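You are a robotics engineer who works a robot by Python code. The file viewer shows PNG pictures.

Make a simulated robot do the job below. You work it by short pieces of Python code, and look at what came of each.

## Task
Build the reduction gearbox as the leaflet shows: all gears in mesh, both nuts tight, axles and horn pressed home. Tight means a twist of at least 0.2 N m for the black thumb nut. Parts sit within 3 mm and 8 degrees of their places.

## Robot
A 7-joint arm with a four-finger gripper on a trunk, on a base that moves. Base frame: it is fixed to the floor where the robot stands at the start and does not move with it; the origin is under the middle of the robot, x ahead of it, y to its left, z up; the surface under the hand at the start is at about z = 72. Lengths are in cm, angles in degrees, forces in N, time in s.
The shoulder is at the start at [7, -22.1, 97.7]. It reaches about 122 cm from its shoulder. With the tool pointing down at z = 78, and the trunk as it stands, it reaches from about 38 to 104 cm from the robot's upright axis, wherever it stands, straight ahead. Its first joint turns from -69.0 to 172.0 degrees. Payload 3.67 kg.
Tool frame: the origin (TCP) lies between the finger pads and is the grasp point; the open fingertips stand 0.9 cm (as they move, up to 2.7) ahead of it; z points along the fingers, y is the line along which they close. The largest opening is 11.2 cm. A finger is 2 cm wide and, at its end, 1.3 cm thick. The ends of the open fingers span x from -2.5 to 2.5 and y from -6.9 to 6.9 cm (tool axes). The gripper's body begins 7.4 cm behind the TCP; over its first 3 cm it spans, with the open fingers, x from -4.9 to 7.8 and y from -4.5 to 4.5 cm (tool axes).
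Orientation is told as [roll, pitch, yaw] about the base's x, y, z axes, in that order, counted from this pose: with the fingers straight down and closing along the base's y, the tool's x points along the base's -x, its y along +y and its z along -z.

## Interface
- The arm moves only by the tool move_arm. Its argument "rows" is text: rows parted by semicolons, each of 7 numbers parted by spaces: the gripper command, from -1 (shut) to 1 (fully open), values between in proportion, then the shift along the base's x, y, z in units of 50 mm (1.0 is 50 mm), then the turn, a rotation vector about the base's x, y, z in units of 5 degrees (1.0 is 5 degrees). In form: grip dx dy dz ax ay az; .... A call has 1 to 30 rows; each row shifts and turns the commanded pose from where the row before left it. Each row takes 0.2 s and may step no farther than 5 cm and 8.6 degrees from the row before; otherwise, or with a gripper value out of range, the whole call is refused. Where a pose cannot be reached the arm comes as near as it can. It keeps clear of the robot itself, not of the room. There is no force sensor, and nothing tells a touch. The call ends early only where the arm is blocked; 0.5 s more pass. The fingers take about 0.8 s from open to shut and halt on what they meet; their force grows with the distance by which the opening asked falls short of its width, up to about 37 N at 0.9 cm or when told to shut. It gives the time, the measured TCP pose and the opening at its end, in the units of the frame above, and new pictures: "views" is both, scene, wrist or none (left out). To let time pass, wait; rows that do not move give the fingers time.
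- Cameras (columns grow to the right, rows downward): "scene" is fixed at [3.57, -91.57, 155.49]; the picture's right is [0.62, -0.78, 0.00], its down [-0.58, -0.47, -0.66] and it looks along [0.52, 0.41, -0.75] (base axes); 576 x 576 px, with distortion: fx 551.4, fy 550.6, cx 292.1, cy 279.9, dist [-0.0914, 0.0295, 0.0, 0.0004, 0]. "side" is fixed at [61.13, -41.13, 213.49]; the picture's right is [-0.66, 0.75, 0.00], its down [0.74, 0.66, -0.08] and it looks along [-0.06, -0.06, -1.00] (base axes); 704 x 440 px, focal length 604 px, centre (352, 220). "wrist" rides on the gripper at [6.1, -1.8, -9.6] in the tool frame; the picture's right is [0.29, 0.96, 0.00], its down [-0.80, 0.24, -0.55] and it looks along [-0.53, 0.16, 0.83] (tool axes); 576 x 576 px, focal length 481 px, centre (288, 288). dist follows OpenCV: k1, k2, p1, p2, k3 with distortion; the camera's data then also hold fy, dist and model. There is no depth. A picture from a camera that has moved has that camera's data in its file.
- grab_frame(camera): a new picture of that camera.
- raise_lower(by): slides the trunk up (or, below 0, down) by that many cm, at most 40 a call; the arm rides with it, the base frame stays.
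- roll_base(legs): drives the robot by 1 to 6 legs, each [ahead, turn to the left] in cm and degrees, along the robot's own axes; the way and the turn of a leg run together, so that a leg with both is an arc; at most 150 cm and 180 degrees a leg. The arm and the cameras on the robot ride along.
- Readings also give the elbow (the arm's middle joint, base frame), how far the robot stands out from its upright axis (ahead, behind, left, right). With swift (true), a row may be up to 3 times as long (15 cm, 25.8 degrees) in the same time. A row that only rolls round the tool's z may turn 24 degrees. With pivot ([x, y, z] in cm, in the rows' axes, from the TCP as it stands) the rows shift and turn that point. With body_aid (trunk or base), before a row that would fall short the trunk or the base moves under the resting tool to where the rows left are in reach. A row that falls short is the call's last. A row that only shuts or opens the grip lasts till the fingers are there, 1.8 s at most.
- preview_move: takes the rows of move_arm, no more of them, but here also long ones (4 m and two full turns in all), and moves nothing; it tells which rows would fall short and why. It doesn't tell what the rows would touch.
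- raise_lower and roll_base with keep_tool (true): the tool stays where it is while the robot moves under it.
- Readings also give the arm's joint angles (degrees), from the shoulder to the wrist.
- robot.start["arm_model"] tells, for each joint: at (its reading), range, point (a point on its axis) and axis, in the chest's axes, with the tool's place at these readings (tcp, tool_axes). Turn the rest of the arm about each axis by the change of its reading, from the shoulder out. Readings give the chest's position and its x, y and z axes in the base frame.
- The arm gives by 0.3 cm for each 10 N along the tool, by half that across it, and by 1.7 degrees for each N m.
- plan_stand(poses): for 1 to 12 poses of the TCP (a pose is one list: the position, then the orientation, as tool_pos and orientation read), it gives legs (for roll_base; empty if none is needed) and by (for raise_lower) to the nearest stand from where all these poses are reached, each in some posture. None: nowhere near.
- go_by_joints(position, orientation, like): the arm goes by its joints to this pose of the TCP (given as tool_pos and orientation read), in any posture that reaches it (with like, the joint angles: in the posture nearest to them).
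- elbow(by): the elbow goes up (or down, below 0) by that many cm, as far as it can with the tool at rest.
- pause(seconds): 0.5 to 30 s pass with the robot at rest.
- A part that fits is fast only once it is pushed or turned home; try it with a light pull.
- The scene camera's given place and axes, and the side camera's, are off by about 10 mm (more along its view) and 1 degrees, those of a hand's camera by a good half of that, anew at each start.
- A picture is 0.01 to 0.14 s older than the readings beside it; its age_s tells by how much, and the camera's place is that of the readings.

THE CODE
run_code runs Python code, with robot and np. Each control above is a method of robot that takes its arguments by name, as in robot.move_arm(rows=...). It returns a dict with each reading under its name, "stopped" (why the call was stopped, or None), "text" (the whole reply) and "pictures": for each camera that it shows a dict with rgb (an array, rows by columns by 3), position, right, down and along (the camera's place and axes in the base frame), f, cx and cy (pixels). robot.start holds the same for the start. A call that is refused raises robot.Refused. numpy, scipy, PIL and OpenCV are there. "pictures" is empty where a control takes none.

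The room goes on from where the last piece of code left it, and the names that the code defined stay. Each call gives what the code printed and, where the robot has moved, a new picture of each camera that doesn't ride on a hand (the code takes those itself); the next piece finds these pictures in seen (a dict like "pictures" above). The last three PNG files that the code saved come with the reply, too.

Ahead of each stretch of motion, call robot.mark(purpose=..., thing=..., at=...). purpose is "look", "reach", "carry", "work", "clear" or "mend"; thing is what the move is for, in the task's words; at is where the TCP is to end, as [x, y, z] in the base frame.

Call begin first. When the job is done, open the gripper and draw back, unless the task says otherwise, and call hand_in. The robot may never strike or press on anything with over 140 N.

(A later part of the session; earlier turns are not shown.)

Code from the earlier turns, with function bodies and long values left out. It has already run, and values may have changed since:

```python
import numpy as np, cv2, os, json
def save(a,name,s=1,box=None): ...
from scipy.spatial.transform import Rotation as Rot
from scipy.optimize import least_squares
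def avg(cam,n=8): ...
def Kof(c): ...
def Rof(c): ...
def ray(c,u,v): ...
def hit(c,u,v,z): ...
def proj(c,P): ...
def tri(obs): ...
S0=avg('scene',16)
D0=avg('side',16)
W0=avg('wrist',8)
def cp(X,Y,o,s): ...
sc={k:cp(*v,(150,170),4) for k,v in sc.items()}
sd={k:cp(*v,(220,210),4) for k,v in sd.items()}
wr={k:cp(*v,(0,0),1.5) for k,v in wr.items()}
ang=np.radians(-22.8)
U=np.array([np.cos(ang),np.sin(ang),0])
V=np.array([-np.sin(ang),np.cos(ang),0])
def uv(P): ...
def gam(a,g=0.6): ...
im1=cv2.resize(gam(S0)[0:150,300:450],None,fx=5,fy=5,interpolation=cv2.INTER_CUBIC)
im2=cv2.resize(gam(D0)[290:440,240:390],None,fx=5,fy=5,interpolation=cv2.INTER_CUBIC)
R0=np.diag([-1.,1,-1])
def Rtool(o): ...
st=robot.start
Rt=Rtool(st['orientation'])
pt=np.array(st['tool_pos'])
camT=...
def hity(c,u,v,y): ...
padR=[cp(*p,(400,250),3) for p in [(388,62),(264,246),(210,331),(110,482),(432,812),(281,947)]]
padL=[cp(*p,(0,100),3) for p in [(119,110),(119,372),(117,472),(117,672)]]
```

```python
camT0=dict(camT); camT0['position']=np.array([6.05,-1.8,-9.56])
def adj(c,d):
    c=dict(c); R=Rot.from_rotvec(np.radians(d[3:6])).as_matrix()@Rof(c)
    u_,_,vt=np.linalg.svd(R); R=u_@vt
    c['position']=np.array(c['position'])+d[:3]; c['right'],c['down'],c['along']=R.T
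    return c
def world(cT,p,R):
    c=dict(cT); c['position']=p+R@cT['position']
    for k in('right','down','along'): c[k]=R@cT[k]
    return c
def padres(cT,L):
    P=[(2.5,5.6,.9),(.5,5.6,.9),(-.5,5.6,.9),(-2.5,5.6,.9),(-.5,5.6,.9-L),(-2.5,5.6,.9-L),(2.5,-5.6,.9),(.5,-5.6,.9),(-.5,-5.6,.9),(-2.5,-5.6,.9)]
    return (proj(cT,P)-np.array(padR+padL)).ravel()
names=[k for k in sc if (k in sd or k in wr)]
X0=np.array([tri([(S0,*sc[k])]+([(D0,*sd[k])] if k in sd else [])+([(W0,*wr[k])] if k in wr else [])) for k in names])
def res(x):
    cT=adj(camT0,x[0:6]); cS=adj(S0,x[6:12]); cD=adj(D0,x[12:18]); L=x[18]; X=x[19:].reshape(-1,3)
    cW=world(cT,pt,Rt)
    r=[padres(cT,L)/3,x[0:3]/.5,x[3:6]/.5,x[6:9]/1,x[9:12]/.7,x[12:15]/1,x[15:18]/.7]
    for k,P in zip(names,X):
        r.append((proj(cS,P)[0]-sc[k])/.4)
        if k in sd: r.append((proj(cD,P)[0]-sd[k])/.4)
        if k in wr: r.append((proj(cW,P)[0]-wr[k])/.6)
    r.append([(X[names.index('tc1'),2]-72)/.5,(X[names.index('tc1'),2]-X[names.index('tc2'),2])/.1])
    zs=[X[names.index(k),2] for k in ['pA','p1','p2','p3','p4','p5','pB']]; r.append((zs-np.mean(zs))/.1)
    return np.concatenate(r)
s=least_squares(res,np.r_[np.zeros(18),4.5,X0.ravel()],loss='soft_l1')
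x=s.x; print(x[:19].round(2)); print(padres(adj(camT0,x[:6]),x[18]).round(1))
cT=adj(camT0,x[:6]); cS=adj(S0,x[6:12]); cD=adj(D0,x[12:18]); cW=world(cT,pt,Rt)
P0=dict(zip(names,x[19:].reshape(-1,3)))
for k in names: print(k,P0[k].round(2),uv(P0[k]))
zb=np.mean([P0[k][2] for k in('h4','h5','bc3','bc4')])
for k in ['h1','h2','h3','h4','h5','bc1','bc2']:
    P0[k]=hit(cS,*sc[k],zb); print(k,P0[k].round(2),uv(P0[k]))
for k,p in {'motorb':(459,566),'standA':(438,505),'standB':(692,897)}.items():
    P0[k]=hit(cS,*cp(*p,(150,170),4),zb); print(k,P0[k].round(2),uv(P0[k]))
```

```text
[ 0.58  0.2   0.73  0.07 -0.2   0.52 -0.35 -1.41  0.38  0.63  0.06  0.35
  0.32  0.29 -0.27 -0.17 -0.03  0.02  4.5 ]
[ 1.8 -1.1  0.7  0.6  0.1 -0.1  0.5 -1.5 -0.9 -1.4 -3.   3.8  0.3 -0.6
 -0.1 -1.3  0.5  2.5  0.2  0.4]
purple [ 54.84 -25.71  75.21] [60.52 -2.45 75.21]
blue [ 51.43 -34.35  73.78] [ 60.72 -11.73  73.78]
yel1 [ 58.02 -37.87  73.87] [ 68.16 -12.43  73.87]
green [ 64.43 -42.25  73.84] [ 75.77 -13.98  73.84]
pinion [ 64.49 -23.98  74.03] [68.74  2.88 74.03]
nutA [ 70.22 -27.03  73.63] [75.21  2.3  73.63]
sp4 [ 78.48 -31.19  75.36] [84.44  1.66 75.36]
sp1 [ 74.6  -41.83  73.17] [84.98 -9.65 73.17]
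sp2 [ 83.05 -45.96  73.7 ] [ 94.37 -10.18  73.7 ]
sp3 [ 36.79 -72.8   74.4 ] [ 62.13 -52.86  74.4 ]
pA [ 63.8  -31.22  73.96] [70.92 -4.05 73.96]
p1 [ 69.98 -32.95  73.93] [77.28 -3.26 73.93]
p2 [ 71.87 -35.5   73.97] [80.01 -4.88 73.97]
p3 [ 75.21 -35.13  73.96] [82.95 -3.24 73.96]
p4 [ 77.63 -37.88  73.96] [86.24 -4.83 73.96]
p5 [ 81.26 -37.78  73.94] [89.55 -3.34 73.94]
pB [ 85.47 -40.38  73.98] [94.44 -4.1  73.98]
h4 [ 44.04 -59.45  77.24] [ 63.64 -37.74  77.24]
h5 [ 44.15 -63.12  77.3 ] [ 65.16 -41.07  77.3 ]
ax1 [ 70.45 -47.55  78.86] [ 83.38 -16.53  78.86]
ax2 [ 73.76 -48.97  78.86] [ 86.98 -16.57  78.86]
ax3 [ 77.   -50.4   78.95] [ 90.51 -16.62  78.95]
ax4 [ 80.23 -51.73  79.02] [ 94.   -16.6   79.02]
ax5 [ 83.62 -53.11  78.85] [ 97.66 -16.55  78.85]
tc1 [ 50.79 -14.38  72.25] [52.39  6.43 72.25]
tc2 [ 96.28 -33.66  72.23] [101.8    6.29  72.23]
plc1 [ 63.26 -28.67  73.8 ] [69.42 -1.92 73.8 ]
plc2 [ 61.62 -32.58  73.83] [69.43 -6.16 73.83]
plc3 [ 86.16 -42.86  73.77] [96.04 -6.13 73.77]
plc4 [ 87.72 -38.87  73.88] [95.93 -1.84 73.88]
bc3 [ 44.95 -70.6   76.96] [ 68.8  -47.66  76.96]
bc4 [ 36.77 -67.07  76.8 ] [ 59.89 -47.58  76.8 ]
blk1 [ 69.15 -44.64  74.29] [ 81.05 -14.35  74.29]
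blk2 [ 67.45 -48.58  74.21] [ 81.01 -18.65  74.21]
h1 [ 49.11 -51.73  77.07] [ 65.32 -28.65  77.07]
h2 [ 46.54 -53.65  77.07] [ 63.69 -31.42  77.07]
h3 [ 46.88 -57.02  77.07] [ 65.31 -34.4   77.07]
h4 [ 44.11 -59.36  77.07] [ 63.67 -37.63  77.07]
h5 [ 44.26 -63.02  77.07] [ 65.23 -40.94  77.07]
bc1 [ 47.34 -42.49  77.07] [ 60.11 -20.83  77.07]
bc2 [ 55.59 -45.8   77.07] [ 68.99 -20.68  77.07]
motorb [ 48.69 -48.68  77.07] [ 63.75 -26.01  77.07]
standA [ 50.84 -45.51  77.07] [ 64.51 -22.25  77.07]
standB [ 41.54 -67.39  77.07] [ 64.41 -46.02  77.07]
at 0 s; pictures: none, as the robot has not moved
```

```python
from scipy.interpolate import PchipInterpolator, CubicSpline
import pickle
YAW=-112.8
def W(u,v,z): return u*U+v*V+np.array([0,0,z])
def Ry(yaw,roll=0,pitch=0): return Rtool([roll,pitch,yaw])
def g_of(w): return float(np.clip(w/11.2*2-1,-1,1))
class C: pass
cmd=C(); cmd.p=np.array(st['tool_pos'],float); cmd.R=Rtool(st['orientation']); cmd.w=11.2
last=dict(st); LOG=[]; VIEWS=[]
def mkrows(seq):
    p,R=cmd.p.copy(),cmd.R.copy(); rows=[]
    for (q,Q,w) in seq:
        d=(q-p)/5; a=np.degrees(Rot.from_matrix(Q@R.T).as_rotvec())/5
        rows.append(' '.join('%.5f'%t for t in [g_of(w),*d,*a])); p,R=q,Q
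    return ';'.join(rows)
def pose(r=None):
    r=r or last; return np.array(r['tool_pos'],float),Rtool(r['orientation'])
def send(seq,quiet=False,**kw):
    global last
    for i in range(0,len(seq),30):
        s_=seq[i:i+30]
        r=robot.move_arm(rows=mkrows(s_),**kw)
        cmd.p,cmd.R,cmd.w=s_[-1][0].copy(),s_[-1][1].copy(),s_[-1][2]
        last=r; p,R=pose(r)
        LOG.append((cmd.p.copy(),cmd.R.copy(),cmd.w,{k:v for k,v in r.items() if k!='pictures'}))
        if r['stopped']: print('STOPPED',r['text']); break
    if not quiet: rep()
    return r
def rep():
    p,R=pose(); e=p-cmd.p
    print('t',last['time'],'uvz',uv(p),'ori',last['orientation'],'err uvz',uv(e),'rot',np.degrees(Rot.from_matrix(R@cmd.R.T).as_rotvec()).round(2),'open',last['opening'],'j',last['joint angles'])
def path(wps,v=3.6,om=7.5,acc=1.3,vend=None,nmin=2):
    """wps: list of (p,R,w[,vmax]) ; smooth path from the commanded pose, with eased start and end"""
    P=[cmd.p]+[np.array(a[0],float) for a in wps]; Rs=[cmd.R]+[a[1] for a in wps]; Ws=[cmd.w]+[a[2] for a in wps]
    vm=[(a[3] if len(a)>3 else v) for a in wps]
    rv=[np.zeros(3)]
    for i in range(1,len(Rs)): rv.append(Rot.from_matrix(Rs[i]@Rs[0].T).as_rotvec())
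    for i in range(1,len(rv)):
        n=np.linalg.norm(rv[i])
        if n>1e-6:
            alt=rv[i]*(1-2*np.pi/n)
            if np.linalg.norm(alt-rv[i-1])<np.linalg.norm(rv[i]-rv[i-1]): rv[i]=alt
    d=[max(np.linalg.norm(P[i+1]-P[i]),np.degrees(np.linalg.norm(rv[i+1]-rv[i]))*v/om,1e-3) for i in range(len(wps))]
    s=np.r_[0,np.cumsum(d)]
    B=np.array([U,V,[0,0,1]])
    f=PchipInterpolator(s,np.c_[np.array(P)@B.T,np.array(rv),Ws])
    ss=np.linspace(0,s[-1],600); Y=f(ss)
    dl=np.maximum(np.maximum(np.linalg.norm(np.diff(Y[:,:3],axis=0),axis=1),np.degrees(np.linalg.norm(np.diff(Y[:,3:6],axis=0),axis=1))*v/om),1e-7)
    vl=np.array(vm)[np.clip(np.searchsorted(s,ss,side='right')-1,0,len(vm)-1)].astype(float); vl[0]=0.02; vl[-1]=0.02
    for i in range(1,600): vl[i]=min(vl[i],np.sqrt(vl[i-1]**2+2*acc*dl[i-1]))
    for i in range(598,-1,-1): vl[i]=min(vl[i],np.sqrt(vl[i+1]**2+2*acc*dl[i]))
    T=np.r_[0,np.cumsum(dl/((vl[1:]+vl[:-1])/2))]
    n=max(nmin,int(np.ceil(T[-1])))
    Y=f(np.interp(np.linspace(0,T[-1],n+1)[1:],T,ss))
    return [(y[:3]@B,Rot.from_rotvec(y[3:6]).as_matrix()@Rs[0],float(y[6])) for y in Y]
def go(wps,**kw): return send(path(wps,**kw))
def look(n=3,tag=''):
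    c=avg('wrist',n); p,R=pose()
    v=dict(cam=c,rgb=c['rgb'],p=p,R=R,w=last['opening'],tag=tag,cp=cmd.p.copy(),cR=cmd.R.copy(),obs={}); VIEWS.append(v)
    Rc=Rof(c); print('view',len(VIEWS)-1,tag,'cam in tool',(R.T@(c['position']-p)).round(3),np.degrees(Rot.from_matrix(R.T@Rc@Rof(camT0).T).as_rotvec()).round(3))
    return v
VIEWS.append(dict(cam=W0,rgb=W0['rgb'],p=pt,R=Rt,w=11.21,tag='start',cp=pt,cR=Rt,obs=dict(wr)))
print('baseboard',uv(hit(cS,207,163,0)),uv(hit(cS,240,207,0)),uv(hit(cD,322,400,0)),uv(hit(cD,338,439,0)))
for tgt in [(W(83.4,-18.3,80.1),Ry(YAW)),(W(97.7,-18.3,80.1),Ry(YAW))]:
    seq=path([(tgt[0],tgt[1],2.6)]); print(len(seq),robot.preview_move(rows=mkrows(seq))['text'])
robot.mark(purpose='reach',thing='first axle',at=W(83.4,-18.3,80.1).round(1).tolist())
go([(W(84.3,-20.5,101),Ry(-42),8.0)])
v=look(tag='down1'); save(gam(v,0.8),'a.png',1.5)
```

```text
baseboard [103.81 125.06   0.  ] [104.25  88.12   0.  ] [101.44  21.46   0.  ] [102.08  35.68   0.  ]
18 every row is in reach
18 every row is in reach
t 2.3 uvz [ 84.27 -20.52 100.96] ori [0.1, -0.1, -42.0] err uvz [-0.03 -0.02 -0.04] rot [ 0.01 -0.14  0.  ] open 8.05 j [152.7, 2.2, -32.0, 93.8, 14.1, -62.2, 5.6]
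view 1 down1 cam in tool [ 6.154 -1.664 -9.514] [0.093 0.125 0.017]
at 2 s; pictures: scene, side, a.png
```

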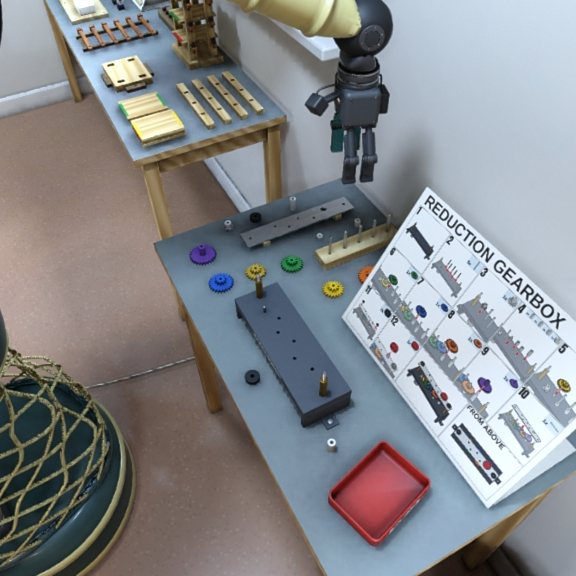

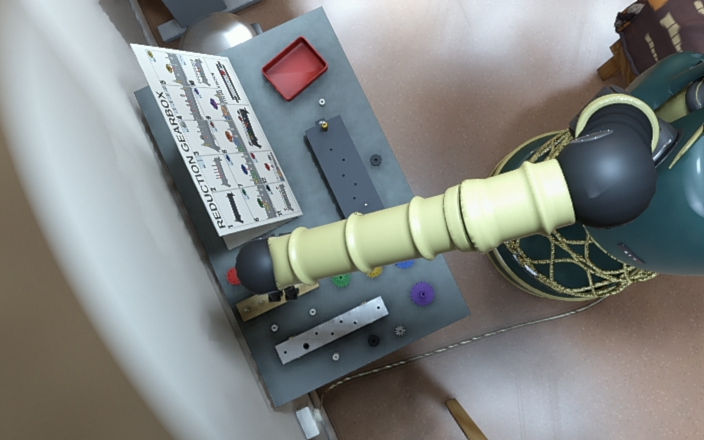

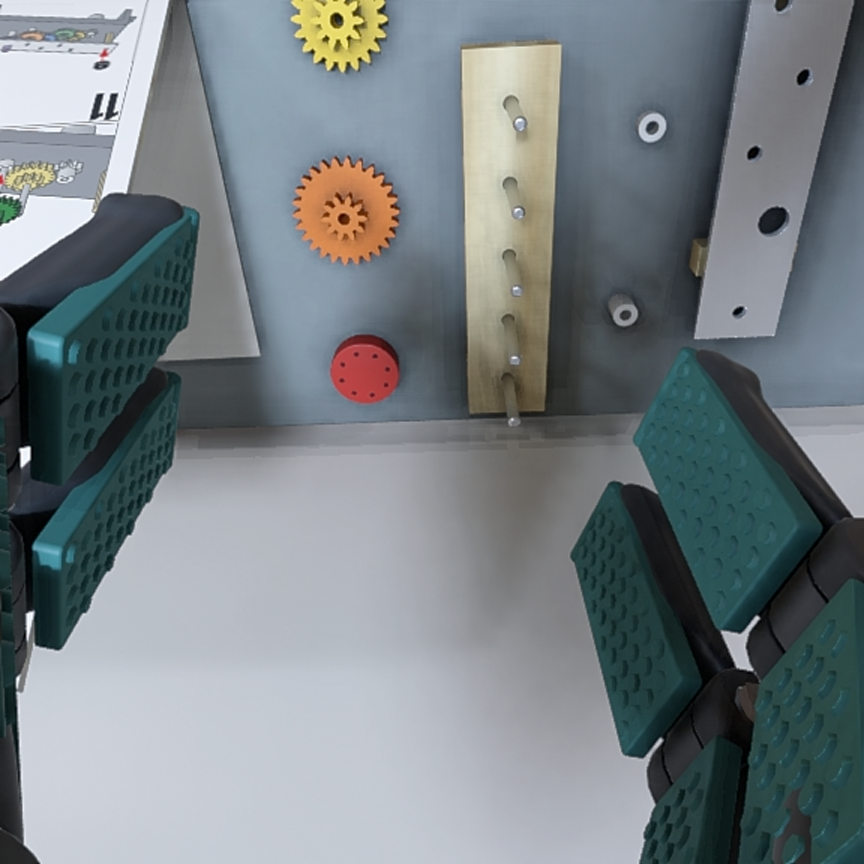

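```python
S1=avg('scene',6); D1=avg('side',6)
go([(W(83.7,-19,92.5),Ry(-82),5.0)])
v=look(tag='down2'); save(gam(v,0.8),'a.png',1.5)
go([(W(83.4,-18.3,85.5),Ry(YAW),2.6)])
v=look(tag='down3'); save(gam(v,0.8),'b.png',1.5)
```

```text
t 4.6 uvz [ 83.75 -19.09  92.42] ori [0.1, -0.2, -82.1] err uvz [ 0.05 -0.09 -0.08] rot [-0.18 -0.13 -0.1 ] open 4.96 j [144.1, -4.5, -37.8, 98.9, 29.2, -56.8, 35.0]
view 2 down2 cam in tool [ 6.211 -1.772 -9.695] [-0.018  0.197  0.209]
t 6.7 uvz [ 83.42 -18.41  85.47] ori [0.1, 0.0, -112.9] err uvz [ 0.02 -0.11 -0.03] rot [-0.04 -0.09 -0.1 ] open 2.55 j [137.0, -7.5, -40.6, 101.5, 39.9, -53.7, 58.2]
view 3 down3 cam in tool [ 6.119 -1.841 -9.623] [ 0.13   0.098 -0.012]
at 7 s; pictures: scene, side, a.png, b.png
```

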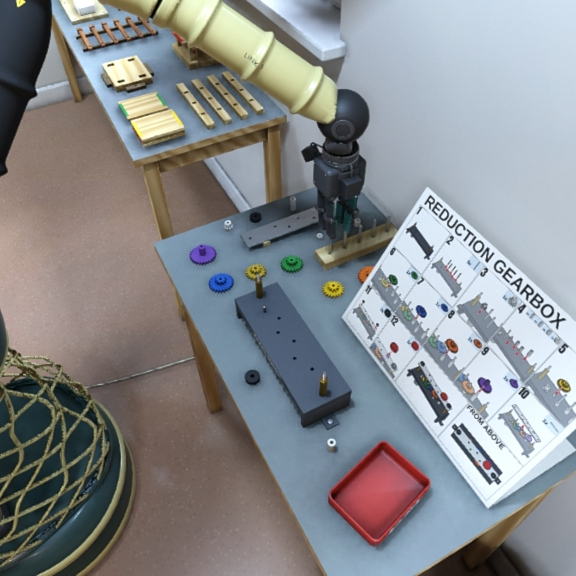

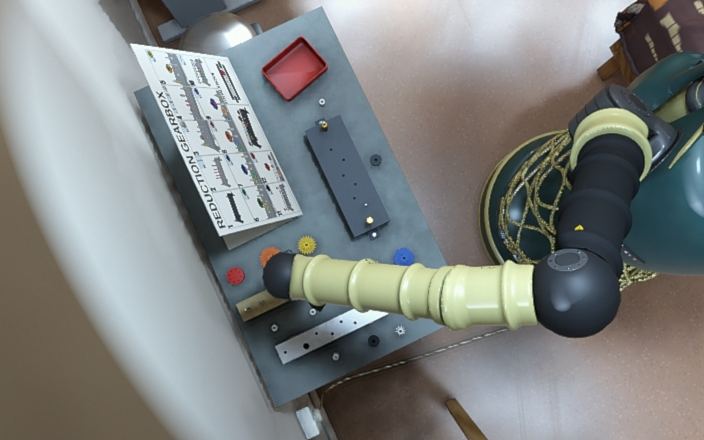

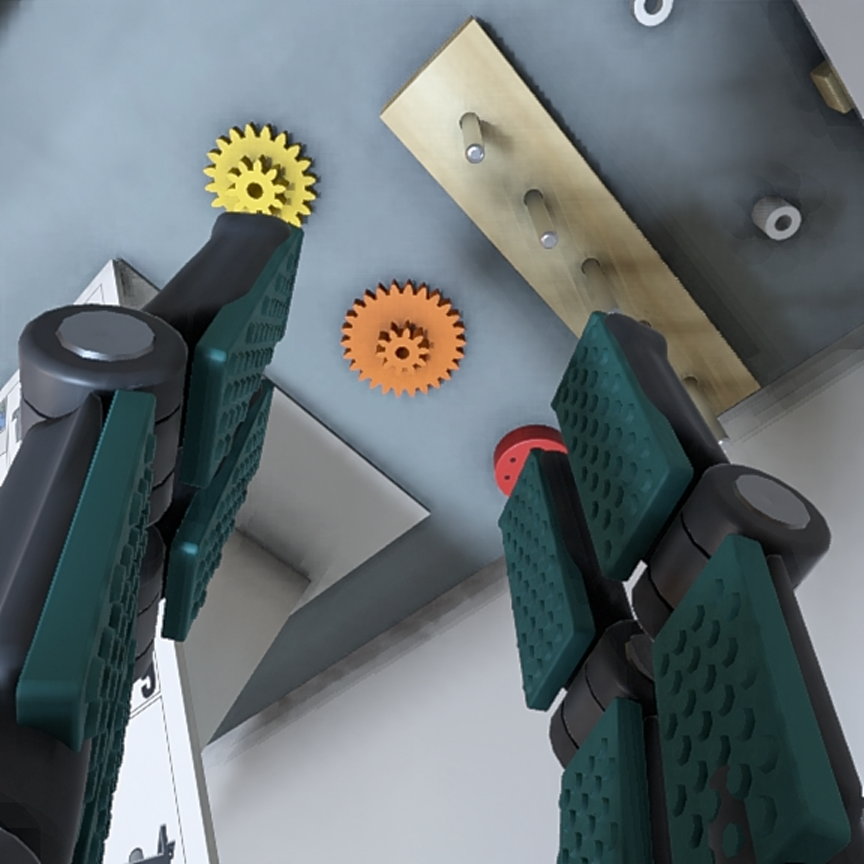

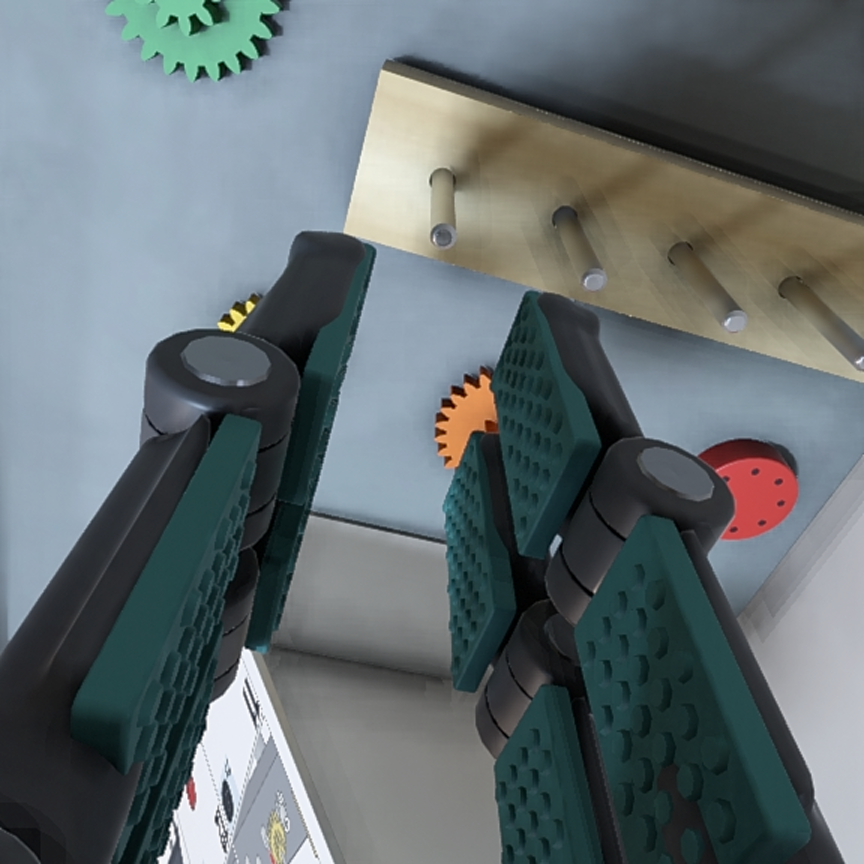

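```python
from scipy.ndimage import map_coordinates, gaussian_filter
from scipy.optimize import minimize
S3=avg('scene',8); D3=avg('side',8)
def vcam(v):
    c=world(cT,v.get('pe',v['cp']),v.get('Re',v['cR'])); c['rgb']=v['rgb']; return c
def samp(img,px):
    if img.ndim==2: return map_coordinates(img,[px[:,1],px[:,0]],order=1,mode='nearest')
    return np.stack([map_coordinates(img[...,i],[px[:,1],px[:,0]],order=1,mode='nearest') for i in range(3)],1)
def circ(c,px,z,r,sign=0,arc=(0,360),rfree=True,dr=None,span=0.12):
    """fit a level circle at height z near pixel px; returns centre pixel, centre, radius"""
    img=gaussian_filter(c['rgb'].astype(float),(.5,.5,0)); P=hit(c,*px,z)
    if dr is None: dr=0.8*np.linalg.norm(P-c['position'])/c['f']
    th=np.radians(np.linspace(*arc,72,endpoint=False)); D=np.outer(np.cos(th),U)+np.outer(np.sin(th),V)
    def sc_(x):
        Q=P+x[0]*U+x[1]*V; rr=r+(x[2] if rfree else 0)
        d=samp(img,proj(c,Q+(rr+dr)*D))-samp(img,proj(c,Q+(rr-dr)*D))
        g=np.linalg.norm(d,axis=1) if sign==0 else np.maximum(sign*d.sum(1),0)
        return -np.mean(np.sqrt(g+2))
    g=np.linspace(-span,span,7); b=min(([a,b_,0] for a in g for b_ in g),key=sc_)
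    s=minimize(sc_,b,method='Nelder-Mead',options=dict(initial_simplex=np.array(b)+np.r_[np.zeros((1,3)),np.eye(3)*.03],xatol=1e-3,fatol=1e-4))
    Q=P+s.x[0]*U+s.x[1]*V
    return tuple(proj(c,Q)[0]),Q,r+(s.x[2] if rfree else 0)
def ring(Q,r,n=48):
    th=np.linspace(0,2*np.pi,n); return Q+r*(np.outer(np.cos(th),U)+np.outer(np.sin(th),V))
def patch(img,px,h=15,s=6,lab='',lines=(),g=0.8,cross=True):
    M=np.array([[s,0,h*s-px[0]*s],[0,s,h*s-px[1]*s]],float)
    a=cv2.warpAffine(gam(img,g),M,(2*h*s+1,2*h*s+1),flags=cv2.INTER_CUBIC)
    if cross: cv2.drawMarker(a,(h*s,h*s),(255,0,255),cv2.MARKER_CROSS,9,1)
    for l in lines:
        q=(np.array(l)@M[:,:2].T+M[:,2])
        for t in q: cv2.circle(a,(int(round(t[0])),int(round(t[1]))),0,(0,255,0),-1)
    cv2.putText(a,lab,(2,12),0,.45,(255,255,0),1); return a
def sheet(ps,n=8):
    ps=list(ps)
    while len(ps)%n and len(ps)>n: ps.append(np.zeros_like(ps[0]))
    return np.vstack([np.hstack(ps[i:i+n]) for i in range(0,len(ps),n)])
man={1:{'yel2':(338,19),'orange':(344,219),'horn':(365,374),'sp1':(652,128),'sp2':(626,315),'p3':(804,77),'p4':(754,153),'p5':(773,220),'pB':(739,312),'plc3':(695,338),'plc4':(776,336),'blk1':(561,44),'blk2':(461,49),'blk3':(545,410),'blk4':(469,412),'ax1':(520,125),'ax2':(519,213),'ax3':(516,290),'ax4':(515,359),'ax5':(514,421),'foot':(259,356)},
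2:{'yel2':(255,191),'orange':(402,353),'sp1':(653,7),'sp2':(783,222),'blk1':(476,19),'blk2':(381,116),'blk3':(760,391),'ax1':(475,154),'ax2':(548,240),'foot':(430,513)},
3:{'blk1':(382,70),'blk2':(343,233),'ax1':(443,236),'ax2':(594,280),'ax3':(735,321),'horn':(752,496)}}
for i in man: VIEWS[i]['obs']={k:cp(*p,(0,0),1.5) for k,p in man[i].items()}
VIEWS[0]['obs'].update({k:cp(*p,(0,0),1.5) for k,p in {'blk3':(393,354),'blk4':(341,318),'foot':(219,157)}.items()})
CIR={'yel2':(73.8,.28,1),'orange':(73.8,.28,1),'green':(73.8,.28,1),'horn':(73.8,1.9,0),'sp1':(73.1,.7,-1),'sp2':(73.8,.7,-1),'sp4':(75.3,.7,-1),'nutA':(73.6,.3,1),'p5':(73.95,.65,0)}
CIR.update({k:(73.95,.3,0) for k in['pA','p1','p2','p3','p4','pB']})
ps=[]
for i,v in enumerate(VIEWS):
    c=vcam(v)
    for k,px in v['obs'].items():
        L=[]
        if k in CIR:
            px,Q,r=circ(c,px,*CIR[k]); L=[proj(c,ring(Q,r))]; v['obs'][k]=px
        ps.append(patch(v['rgb'],px,h=12,s=7,lab=f'{i} {k}',lines=L) if k!='horn' else cv2.resize(patch(v['rgb'],px,h=42,s=2,lab=f'{i} {k}',lines=L),(169,169)))
save(sheet(ps[:32]),'a.png'); save(sheet(ps[32:]),'b.png')
```

```text
at 7 s; pictures: a.png, b.png
```

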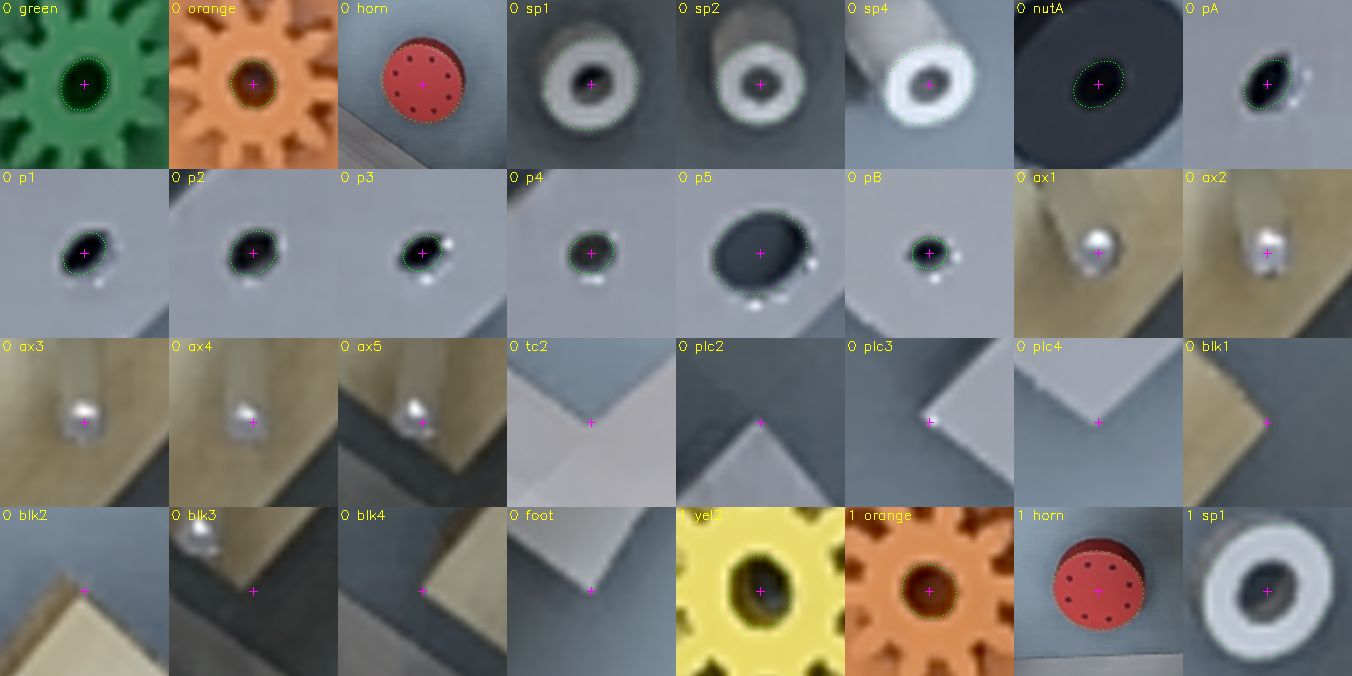

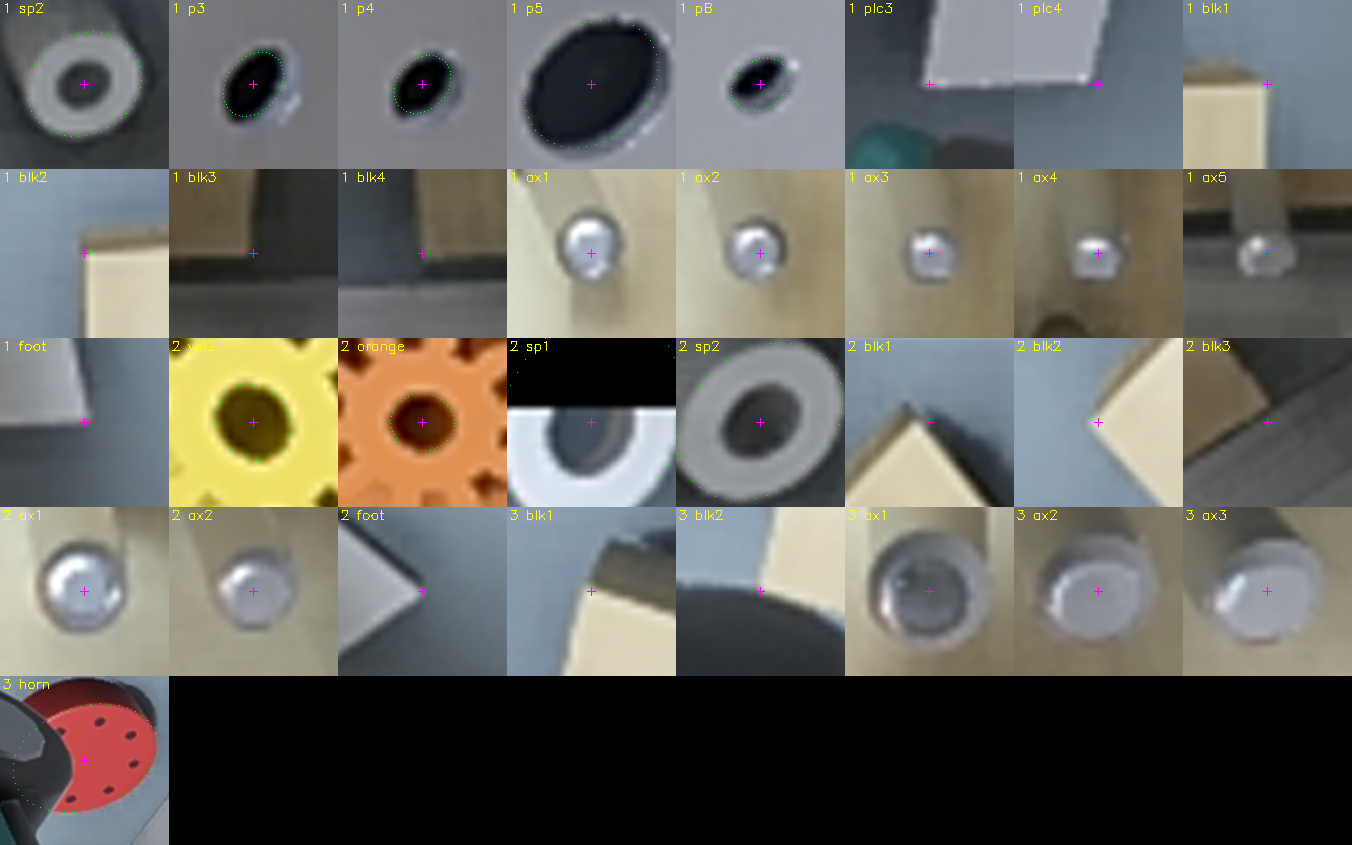

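```python
cor={0:dict(ax1=(-3,-1),ax2=(0,-1),ax3=(-2,-1),ax4=(-6,0),ax5=(-6,0),tc2=(0,3),plc3=(-10,-5),plc4=(0,1),blk2=(-3,4),blk3=(-11,-2),foot=(0,2)),
1:dict(plc3=(-4,1),plc4=(-8,-1),blk1=(1,0),blk3=(-4,2),blk4=(-1,5),ax1=(-1,-5),ax2=(-3,-2),ax3=(0,2),ax4=(-2,3),ax5=(-2,2),foot=(3,0)),
2:dict(blk1=(-9,-3),blk2=(-8,0),blk3=(2,-18),ax1=(-1,-3),ax2=(2,0),foot=(1,1)),
3:dict(blk1=(-2,-4),blk2=(0,-4),ax1=(0,5),ax2=(-4,8),ax3=(-5,7))}
for i in cor:
    for k,d in cor[i].items(): VIEWS[i]['obs'][k]=tuple(np.array(VIEWS[i]['obs'][k])+np.array(d)/7)
VIEWS[2]['obs'].pop('sp1')
px,Q,r=circ(vcam(VIEWS[3]),VIEWS[3]['obs']['horn'],73.8,1.9,0,arc=(-110,90),span=.3); print(r,px,VIEWS[3]['obs']['horn']); VIEWS[3]['obs'].pop('horn')
for k in ['p3','p4','p5','pB']: VIEWS[1]['obs'].pop(k)
# base features in the side view, now uncovered
save(gam(D3,.8),'a.png',7,(290,90,400,250))
save(gam(S3,.8),'b.png',7,(225,262,365,462))
CAMN=np.array([6.12,-1.78,-9.59])
def readpose(v):
    """mean of the tool reading and the camera reading"""
    c=v['cam']; R2=Rof(c)@Rof(camT0).T; u_,_,vt=np.linalg.svd(R2); R2=u_@vt
    return v['p'],v['R'],c['position']-R2@CAMN,R2
for v in VIEWS:
    a=readpose(v); print(uv(a[0]-v['cp']),uv(a[2]-v['cp']),np.degrees(Rot.from_matrix(a[1]@v['cR'].T).as_rotvec()).round(2),np.degrees(Rot.from_matrix(a[3]@v['cR'].T).as_rotvec()).round(2))
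```

```text
1.9019025667195255 (np.float64(495.677938511772), np.float64(333.45747410104843)) (np.float64(495.3997466676809), np.float64(333.28198924664656))
[0. 0. 0.] [ 0.13  0.01 -0.06] [0. 0. 0.] [-0. -0. -0.]
[-0.03 -0.02 -0.04] [-0.04  0.1  -0.13] [ 0.01 -0.14  0.  ] [ 0.02  0.01 -0.02]
[ 0.05 -0.09 -0.08] [-0.02  0.01  0.  ] [-0.18 -0.13 -0.1 ] [ 0.01 -0.12 -0.31]
[ 0.02 -0.11 -0.03] [-0.06 -0.09 -0.01] [-0.04 -0.09 -0.1 ] [ 0.1  -0.01 -0.09]
at 7 s; pictures: a.png, b.png
```

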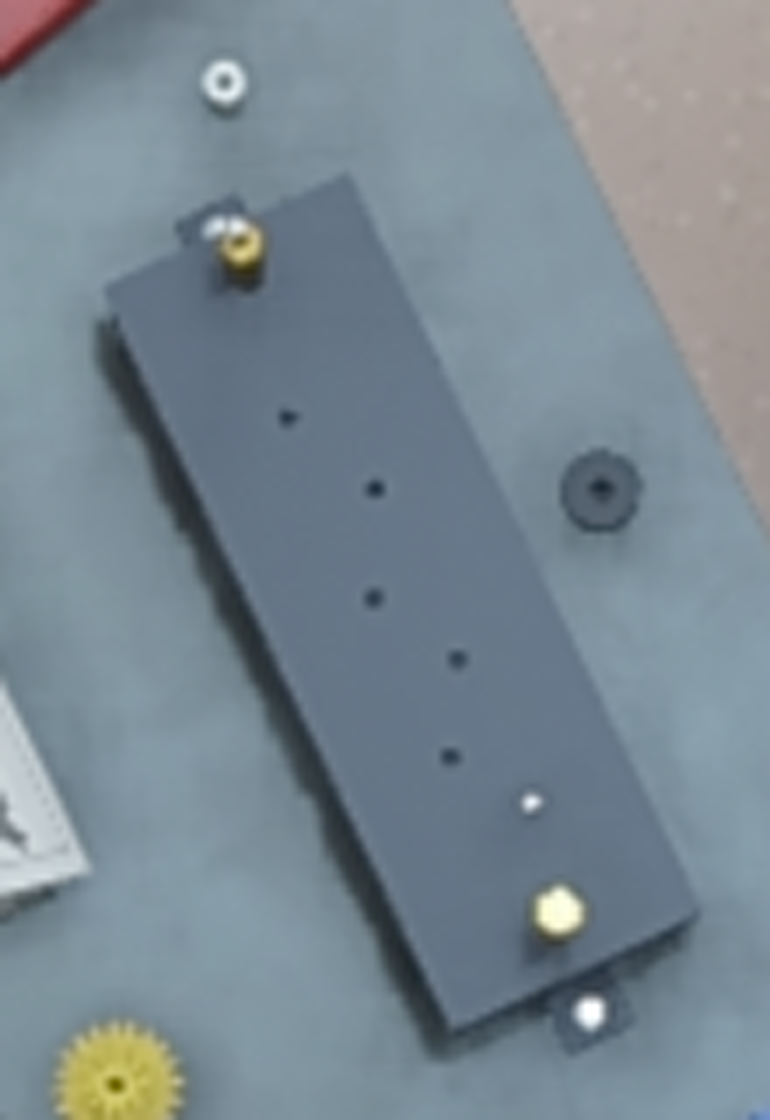

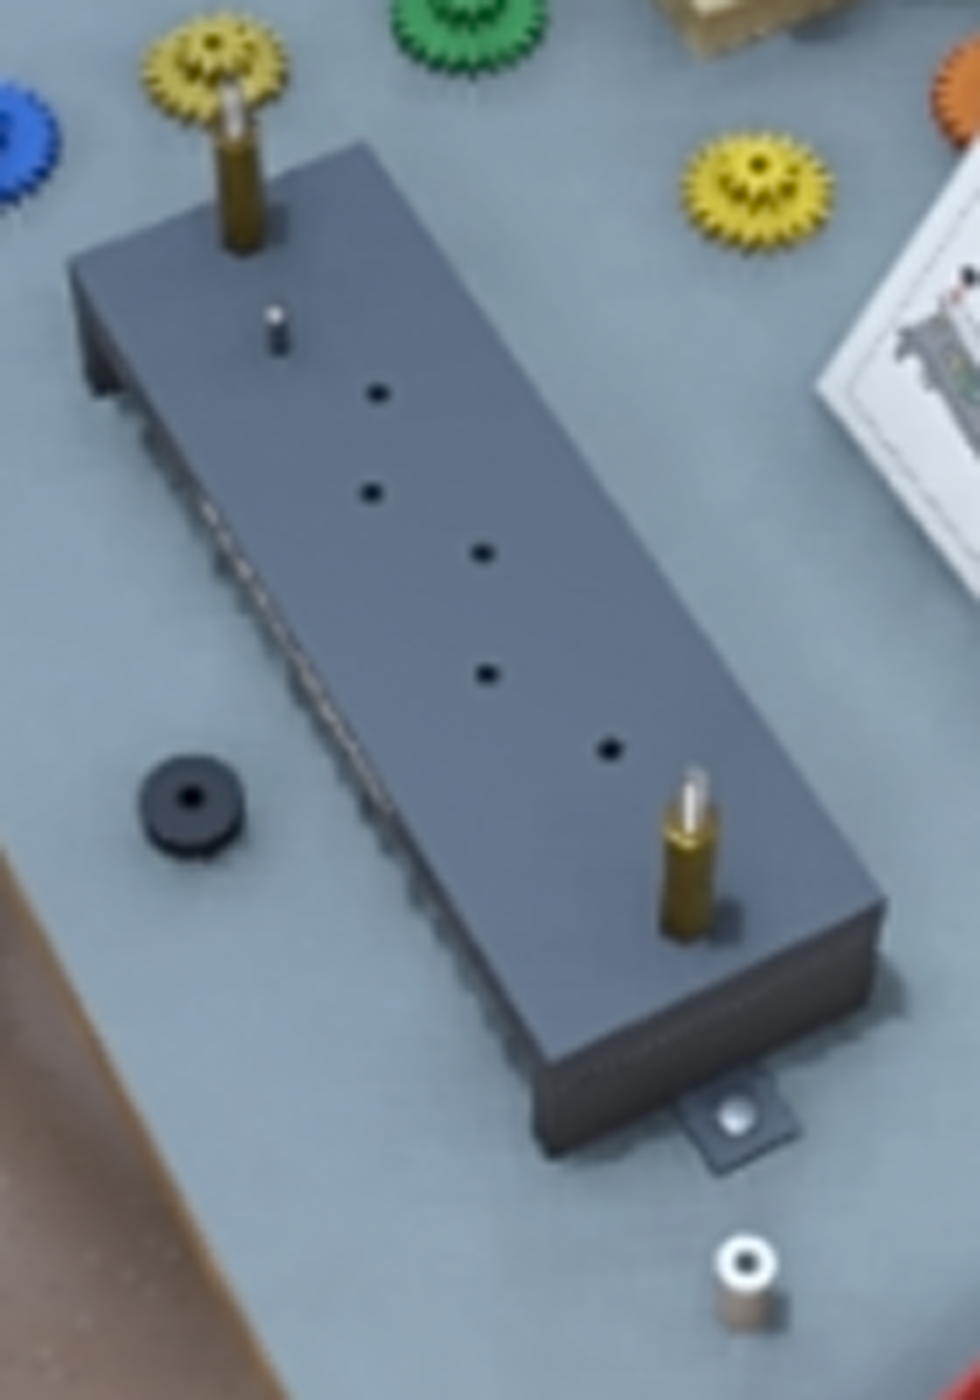

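```python
sd.update({k:cp(*p,(290,90),7) for k,p in dict(sp3=(224,81),h5=(288,418),h4=(375,488),h3=(374,598),h2=(458,659),h1=(450,756),motor=(531,802),nutB=(601,487),yel2=(116,1084),bc1=(699,912),bc2=(452,1035),bc3=(103,290),bc4=(348,174),studA=(558,910)).items()})
sc.update({k:cp(*p,(225,262),7) for k,p in dict(sp3=(746,1262),h5=(610,749),h4=(487,674),h3=(483,553),h2=(372,492),h1=(378,392),motor=(275,314),nutB=(191,796),yel2=(759,164),bc1=(68,261),bc2=(364,141),bc3=(887,902),bc4=(551,1065),studA=(231,84)).items()})
for k in['ax1','ax5']: sd.pop(k,None)
PT=dict(P0)
from scipy.sparse import lil_matrix
XC=np.r_[x[:18],0.]
def BA(vs,fixcam=False,ext=True,verbose=True,level=(),padw=4):
    global cT,cS,cD,XC
    cnt={}
    for v in vs:
        for k in v['obs']: cnt.setdefault(k,[]).append((vcam(v),*v['obs'][k]))
    if ext:
        for k in sc: cnt.setdefault(k,[]).append((cS,*sc[k]))
        for k in sd: cnt.setdefault(k,[]).append((cD,*sd[k]))
    N=[k for k in cnt if len(cnt[k])>1]; ix={k:i for i,k in enumerate(N)}
    X0=np.array([tri(cnt[k]) for k in N]); nv=len(vs)
    pri=[]
    for v in vs:
        a=readpose(v); dp=(a[0]+a[2])/2-v['cp']; dr=np.degrees(Rot.from_matrix(a[1]@v['cR'].T).as_rotvec()+Rot.from_matrix(a[3]@v['cR'].T).as_rotvec())/2
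        pri.append(np.r_[dp,dr])
    pri=np.array(pri)
    ob=[([ix[k] for k in v['obs'] if k in ix],np.array([v['obs'][k] for k in v['obs'] if k in ix]).reshape(-1,2)) for v in vs]
    oS=([ix[k] for k in sc if k in ix],np.array([sc[k] for k in sc if k in ix])); oD=([ix[k] for k in sd if k in ix],np.array([sd[k] for k in sd if k in ix]))
    def un(x):
        c=adj(camT0,x[:6]); c['f']=480.9*(1+x[18]/100)
        return c,adj(S0,x[6:12]),adj(D0,x[12:18]),x[19:25],x[25:25+6*nv].reshape(-1,6),x[25+6*nv:].reshape(-1,3)
    def vp(v,d): return v['cp']+d[:3],Rot.from_rotvec(np.radians(d[3:])).as_matrix()@v['cR']
    def res(x):
        c,s_,d_,off,dv,X=un(x)
        r=[padres(c,4.5)/padw,x[0:3]/.6,x[3:6]/.6,x[6:9]/1,x[9:12]/.7,x[12:15]/1,x[15:18]/.7,[x[18]/.02],off/.1]
        if fixcam: r.append((x[:6]-XC[:6])/.002)
        r+= [((dv-off)/[.04,.04,.04,.06,.06,.06]).ravel(),((dv-pri)/[.045,.045,.045,.08,.08,.08]).ravel()]
        for v,d,(i,o) in zip(vs,dv,ob):
            if len(i): r.append(((proj(world(c,*vp(v,d)),X[i])-o)/.35).ravel())
        if ext: r+=[((proj(s_,X[oS[0]])-oS[1])/.35).ravel(),((proj(d_,X[oD[0]])-oD[1])/.35).ravel()]
        for grp in level:
            z=X[[ix[k] for k in grp if k in ix],2]
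            if len(z): r.append((z-z.mean())/.02)
        return np.concatenate(r)
    s=least_squares(res,np.r_[XC,np.zeros(6+6*nv),X0.ravel()],loss='soft_l1',f_scale=1.5,max_nfev=40)
    cT,cS,cD,off,dv,X=un(s.x); XC=s.x[:19]
    sig=np.sqrt(np.diag(np.linalg.pinv(s.jac.T@s.jac)))
    for v,d in zip(vs,dv): v['pe'],v['Re']=vp(v,d)
    PT.update(dict(zip(N,X)))
    if verbose:
        print('cam',XC[:6].round(3),'+-',sig[:6].round(3),'f',XC[18].round(3),'off',off.round(2),'cost',round(s.cost,1))
        for v,d,(i,o) in zip(vs,dv,ob):
            e=proj(vcam(v),X[i])-o if len(i) else np.zeros((1,2))
            print(v['tag'],uv(d[:3]),d[3:].round(2),'rms',np.sqrt((e**2).mean()).round(2),[(N[j],t.round(1).tolist()) for j,t in zip(i,e) if np.abs(t).max()>1])
    return N
LEV=[['h1','h2','h3','h4','h5','bc1','bc2','bc3','bc4'],['blk1','blk2','blk3','blk4'],['pA','p1','p2','p3','p4','p5','pB'],['plc1','plc2','plc3','plc4'],['tc1','tc2'],['ax1','ax2','ax3','ax4','ax5']]
N=BA(VIEWS,level=LEV)
print(padres(cT,4.5).round(1))
for k in N: print(k,uv(PT[k]))
```

```text
cam [ 0.599  0.303  0.702  0.445 -0.177  0.655] +- [0.048 0.057 0.043 0.093 0.092 0.266] f 0.001 off [-0.   -0.02 -0.04 -0.01 -0.04 -0.06] cost 48.3
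start [ 0.02 -0.01 -0.04] [-0.01 -0.02 -0.04] rms 0.16 []
down1 [-0.02  0.01 -0.04] [ 0.   -0.07 -0.02] rms 0.17 []
down2 [ 0.02 -0.03 -0.06] [-0.04 -0.06 -0.13] rms 0.1 []
down3 [ 0.   -0.05 -0.02] [ 0.01 -0.04 -0.07] rms 0.14 []
[ 1.1 -1.   0.1  0.9 -0.4  0.2  0.1 -1.1 -2.8 -1.  -4.6  4.3  0.2 -0.4
  0.  -1.6  0.7  2.1  0.5 -0.2]
green [ 75.9  -14.15  73.64]
orange [ 88.56 -25.07  73.48]
horn [ 97.79 -25.04  73.04]
sp1 [85.13 -9.85 72.92]
sp2 [ 94.59 -10.34  73.48]
sp4 [84.59  1.47 75.15]
nutA [75.39  2.12 73.4 ]
pA [71.13 -4.22 73.71]
p1 [77.43 -3.46 73.71]
p2 [80.18 -5.03 73.71]
p3 [83.16 -3.46 73.71]
p4 [86.4  -5.06 73.71]
p5 [89.72 -3.53 73.71]
pB [94.62 -4.32 73.71]
ax1 [ 83.5  -16.73  78.69]
ax2 [ 87.09 -16.76  78.69]
ax3 [ 90.68 -16.78  78.68]
ax4 [ 94.25 -16.81  78.69]
ax5 [ 97.85 -16.83  78.69]
tc2 [102.04   6.06  72.05]
plc2 [69.57 -6.28 73.59]
plc3 [96.19 -6.43 73.59]
plc4 [96.19 -2.04 73.59]
blk1 [ 81.23 -14.5   74.02]
blk2 [ 81.18 -18.89  74.03]
blk3 [100.21 -14.63  74.02]
blk4 [100.17 -19.02  74.03]
foot [ 96.78 -31.16  72.14]
yel2 [ 79.83 -24.3   73.55]
purple [60.68 -2.57 74.98]
blue [ 60.86 -11.86  73.56]
yel1 [ 68.3  -12.59  73.65]
pinion [68.92  2.73 73.8 ]
sp3 [ 62.1  -53.08  74.3 ]
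nutB [ 56.65 -35.34  73.31]
h1 [ 65.36 -28.89  77.  ]
h2 [ 63.75 -31.65  77.  ]
h3 [ 65.33 -34.65  77.  ]
h4 [ 63.7  -37.89  77.  ]
h5 [ 65.26 -41.2   77.  ]
motor [ 63.72 -26.33  78.49]
studA [ 64.66 -22.47  83.12]
tc1 [52.58  6.3  72.05]
plc1 [69.59 -2.08 73.59]
bc1 [ 60.22 -20.9   76.99]
bc2 [ 69.14 -20.82  76.99]
bc3 [ 68.86 -47.87  76.99]
bc4 [ 59.94 -47.82  76.99]
at 7 s; pictures: none, as the robot has not moved
```

```python
v=VIEWS[3]
def padlines(w,zt,L=4.5):
    out=[]
    for sy in(-1,1):
        for x0,x1 in((.5,2.5),(-2.5,-.5)):
            c=np.array([(x0,sy*w/2,zt-L),(x0,sy*w/2,zt),(x1,sy*w/2,zt),(x1,sy*w/2,zt-L),(x0,sy*w/2,zt-L)])
            out.append(proj(cT,np.vstack([np.linspace(c[i],c[i+1],25) for i in range(4)])))
    return out
def cyl(c,A,B,r,n=30):
    A=np.array(A,float);B=np.array(B,float); d=B-A; nn=np.cross(d,(A+B)/2-c['position']); nn/=np.linalg.norm(nn)
    return [proj(c,np.linspace(A,B,n)+s*r*nn) for s in(-1,1)]
c=vcam(v)
L=padlines(2.6,2.6)
for i in range(1,5):
    a=PT[f'ax{i}']; b=a.copy(); b[2]=74.03
    L+=cyl(c,a,b,.25)+[proj(c,ring(b,.3))]
save(patch(v['rgb'],(330,200),h=110,s=6,lines=L,cross=False),'a.png')
save(np.hstack([patch(VIEWS[2]['rgb'],(290,290),h=170,s=2,lines=padlines(5.0,2.4),cross=False),patch(VIEWS[1]['rgb'],(290,290),h=170,s=2,lines=padlines(8.0,1.85),cross=False)]),'b.png')
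```

```text
at 7 s; pictures: a.png, b.png
```

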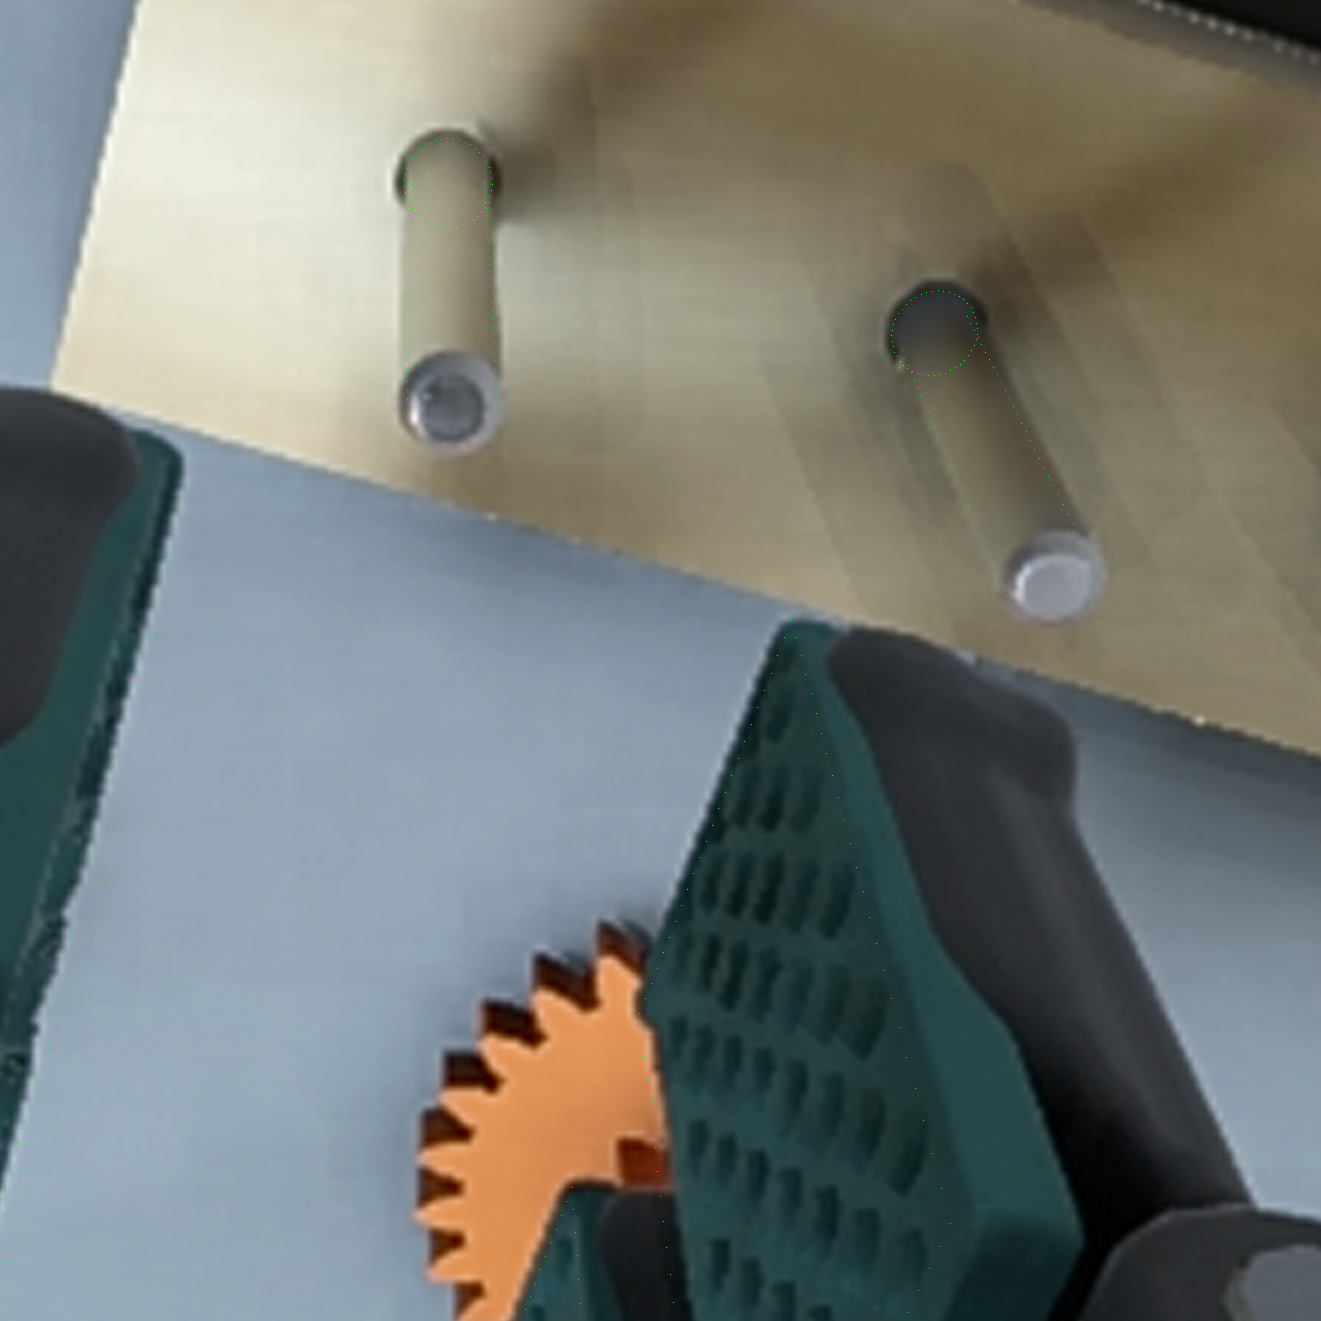

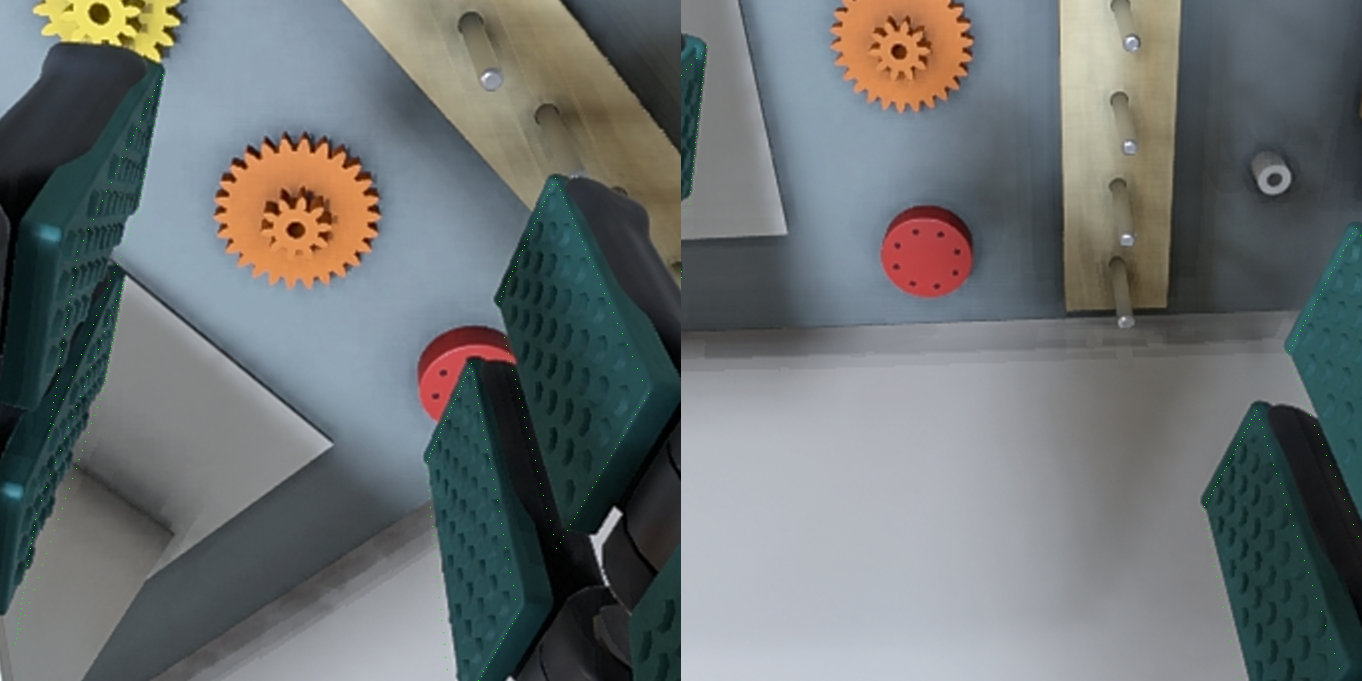

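```python
def tipz(w): return float(np.interp(w,[0,1,2.6,5,8,11.2],[2.7,2.69,2.62,2.38,1.85,.9]))
def grip(w,n=1): return send([(cmd.p.copy(),cmd.R.copy(),w)]*n)
OFF=W(0,-0.04,-0.03)   # true minus commanded
def tcp_for(P,R,loc): return np.array(P)-R@np.array(loc,float)-OFF
GX=1.7
R=Ry(YAW)
tg=tcp_for(PT['ax1'],R,(GX,0,0.9))
robot.mark(purpose='reach',thing='first axle',at=tg.round(1).tolist())
send(path([(tg+[0,0,3.5],R,2.4),(tg,R,1.8,1.6)])+[(tg,R,0.)])
v=look(tag='ax1 gripped'); c=vcam(v)
a=PT['ax1']; b=a.copy(); b[2]=74.03
save(patch(v['rgb'],(300,220),h=110,s=5,lines=cyl(c,a,b,.25)+[proj(c,ring(b,.35))],cross=False),'a.png')
```

```text
t 8.5 uvz [ 83.54 -18.47  79.54] ori [-0.2, 0.0, -112.9] err uvz [ 0.03 -0.09 -0.08] rot [ 0.08  0.18 -0.1 ] open 0.59 j [133.4, -5.8, -38.6, 102.0, 42.3, -49.3, 56.6]
view 4 ax1 gripped cam in tool [ 6.093 -1.826 -9.774] [ 0.063  0.047 -0.006]
at 9 s; pictures: scene, side, a.png
```

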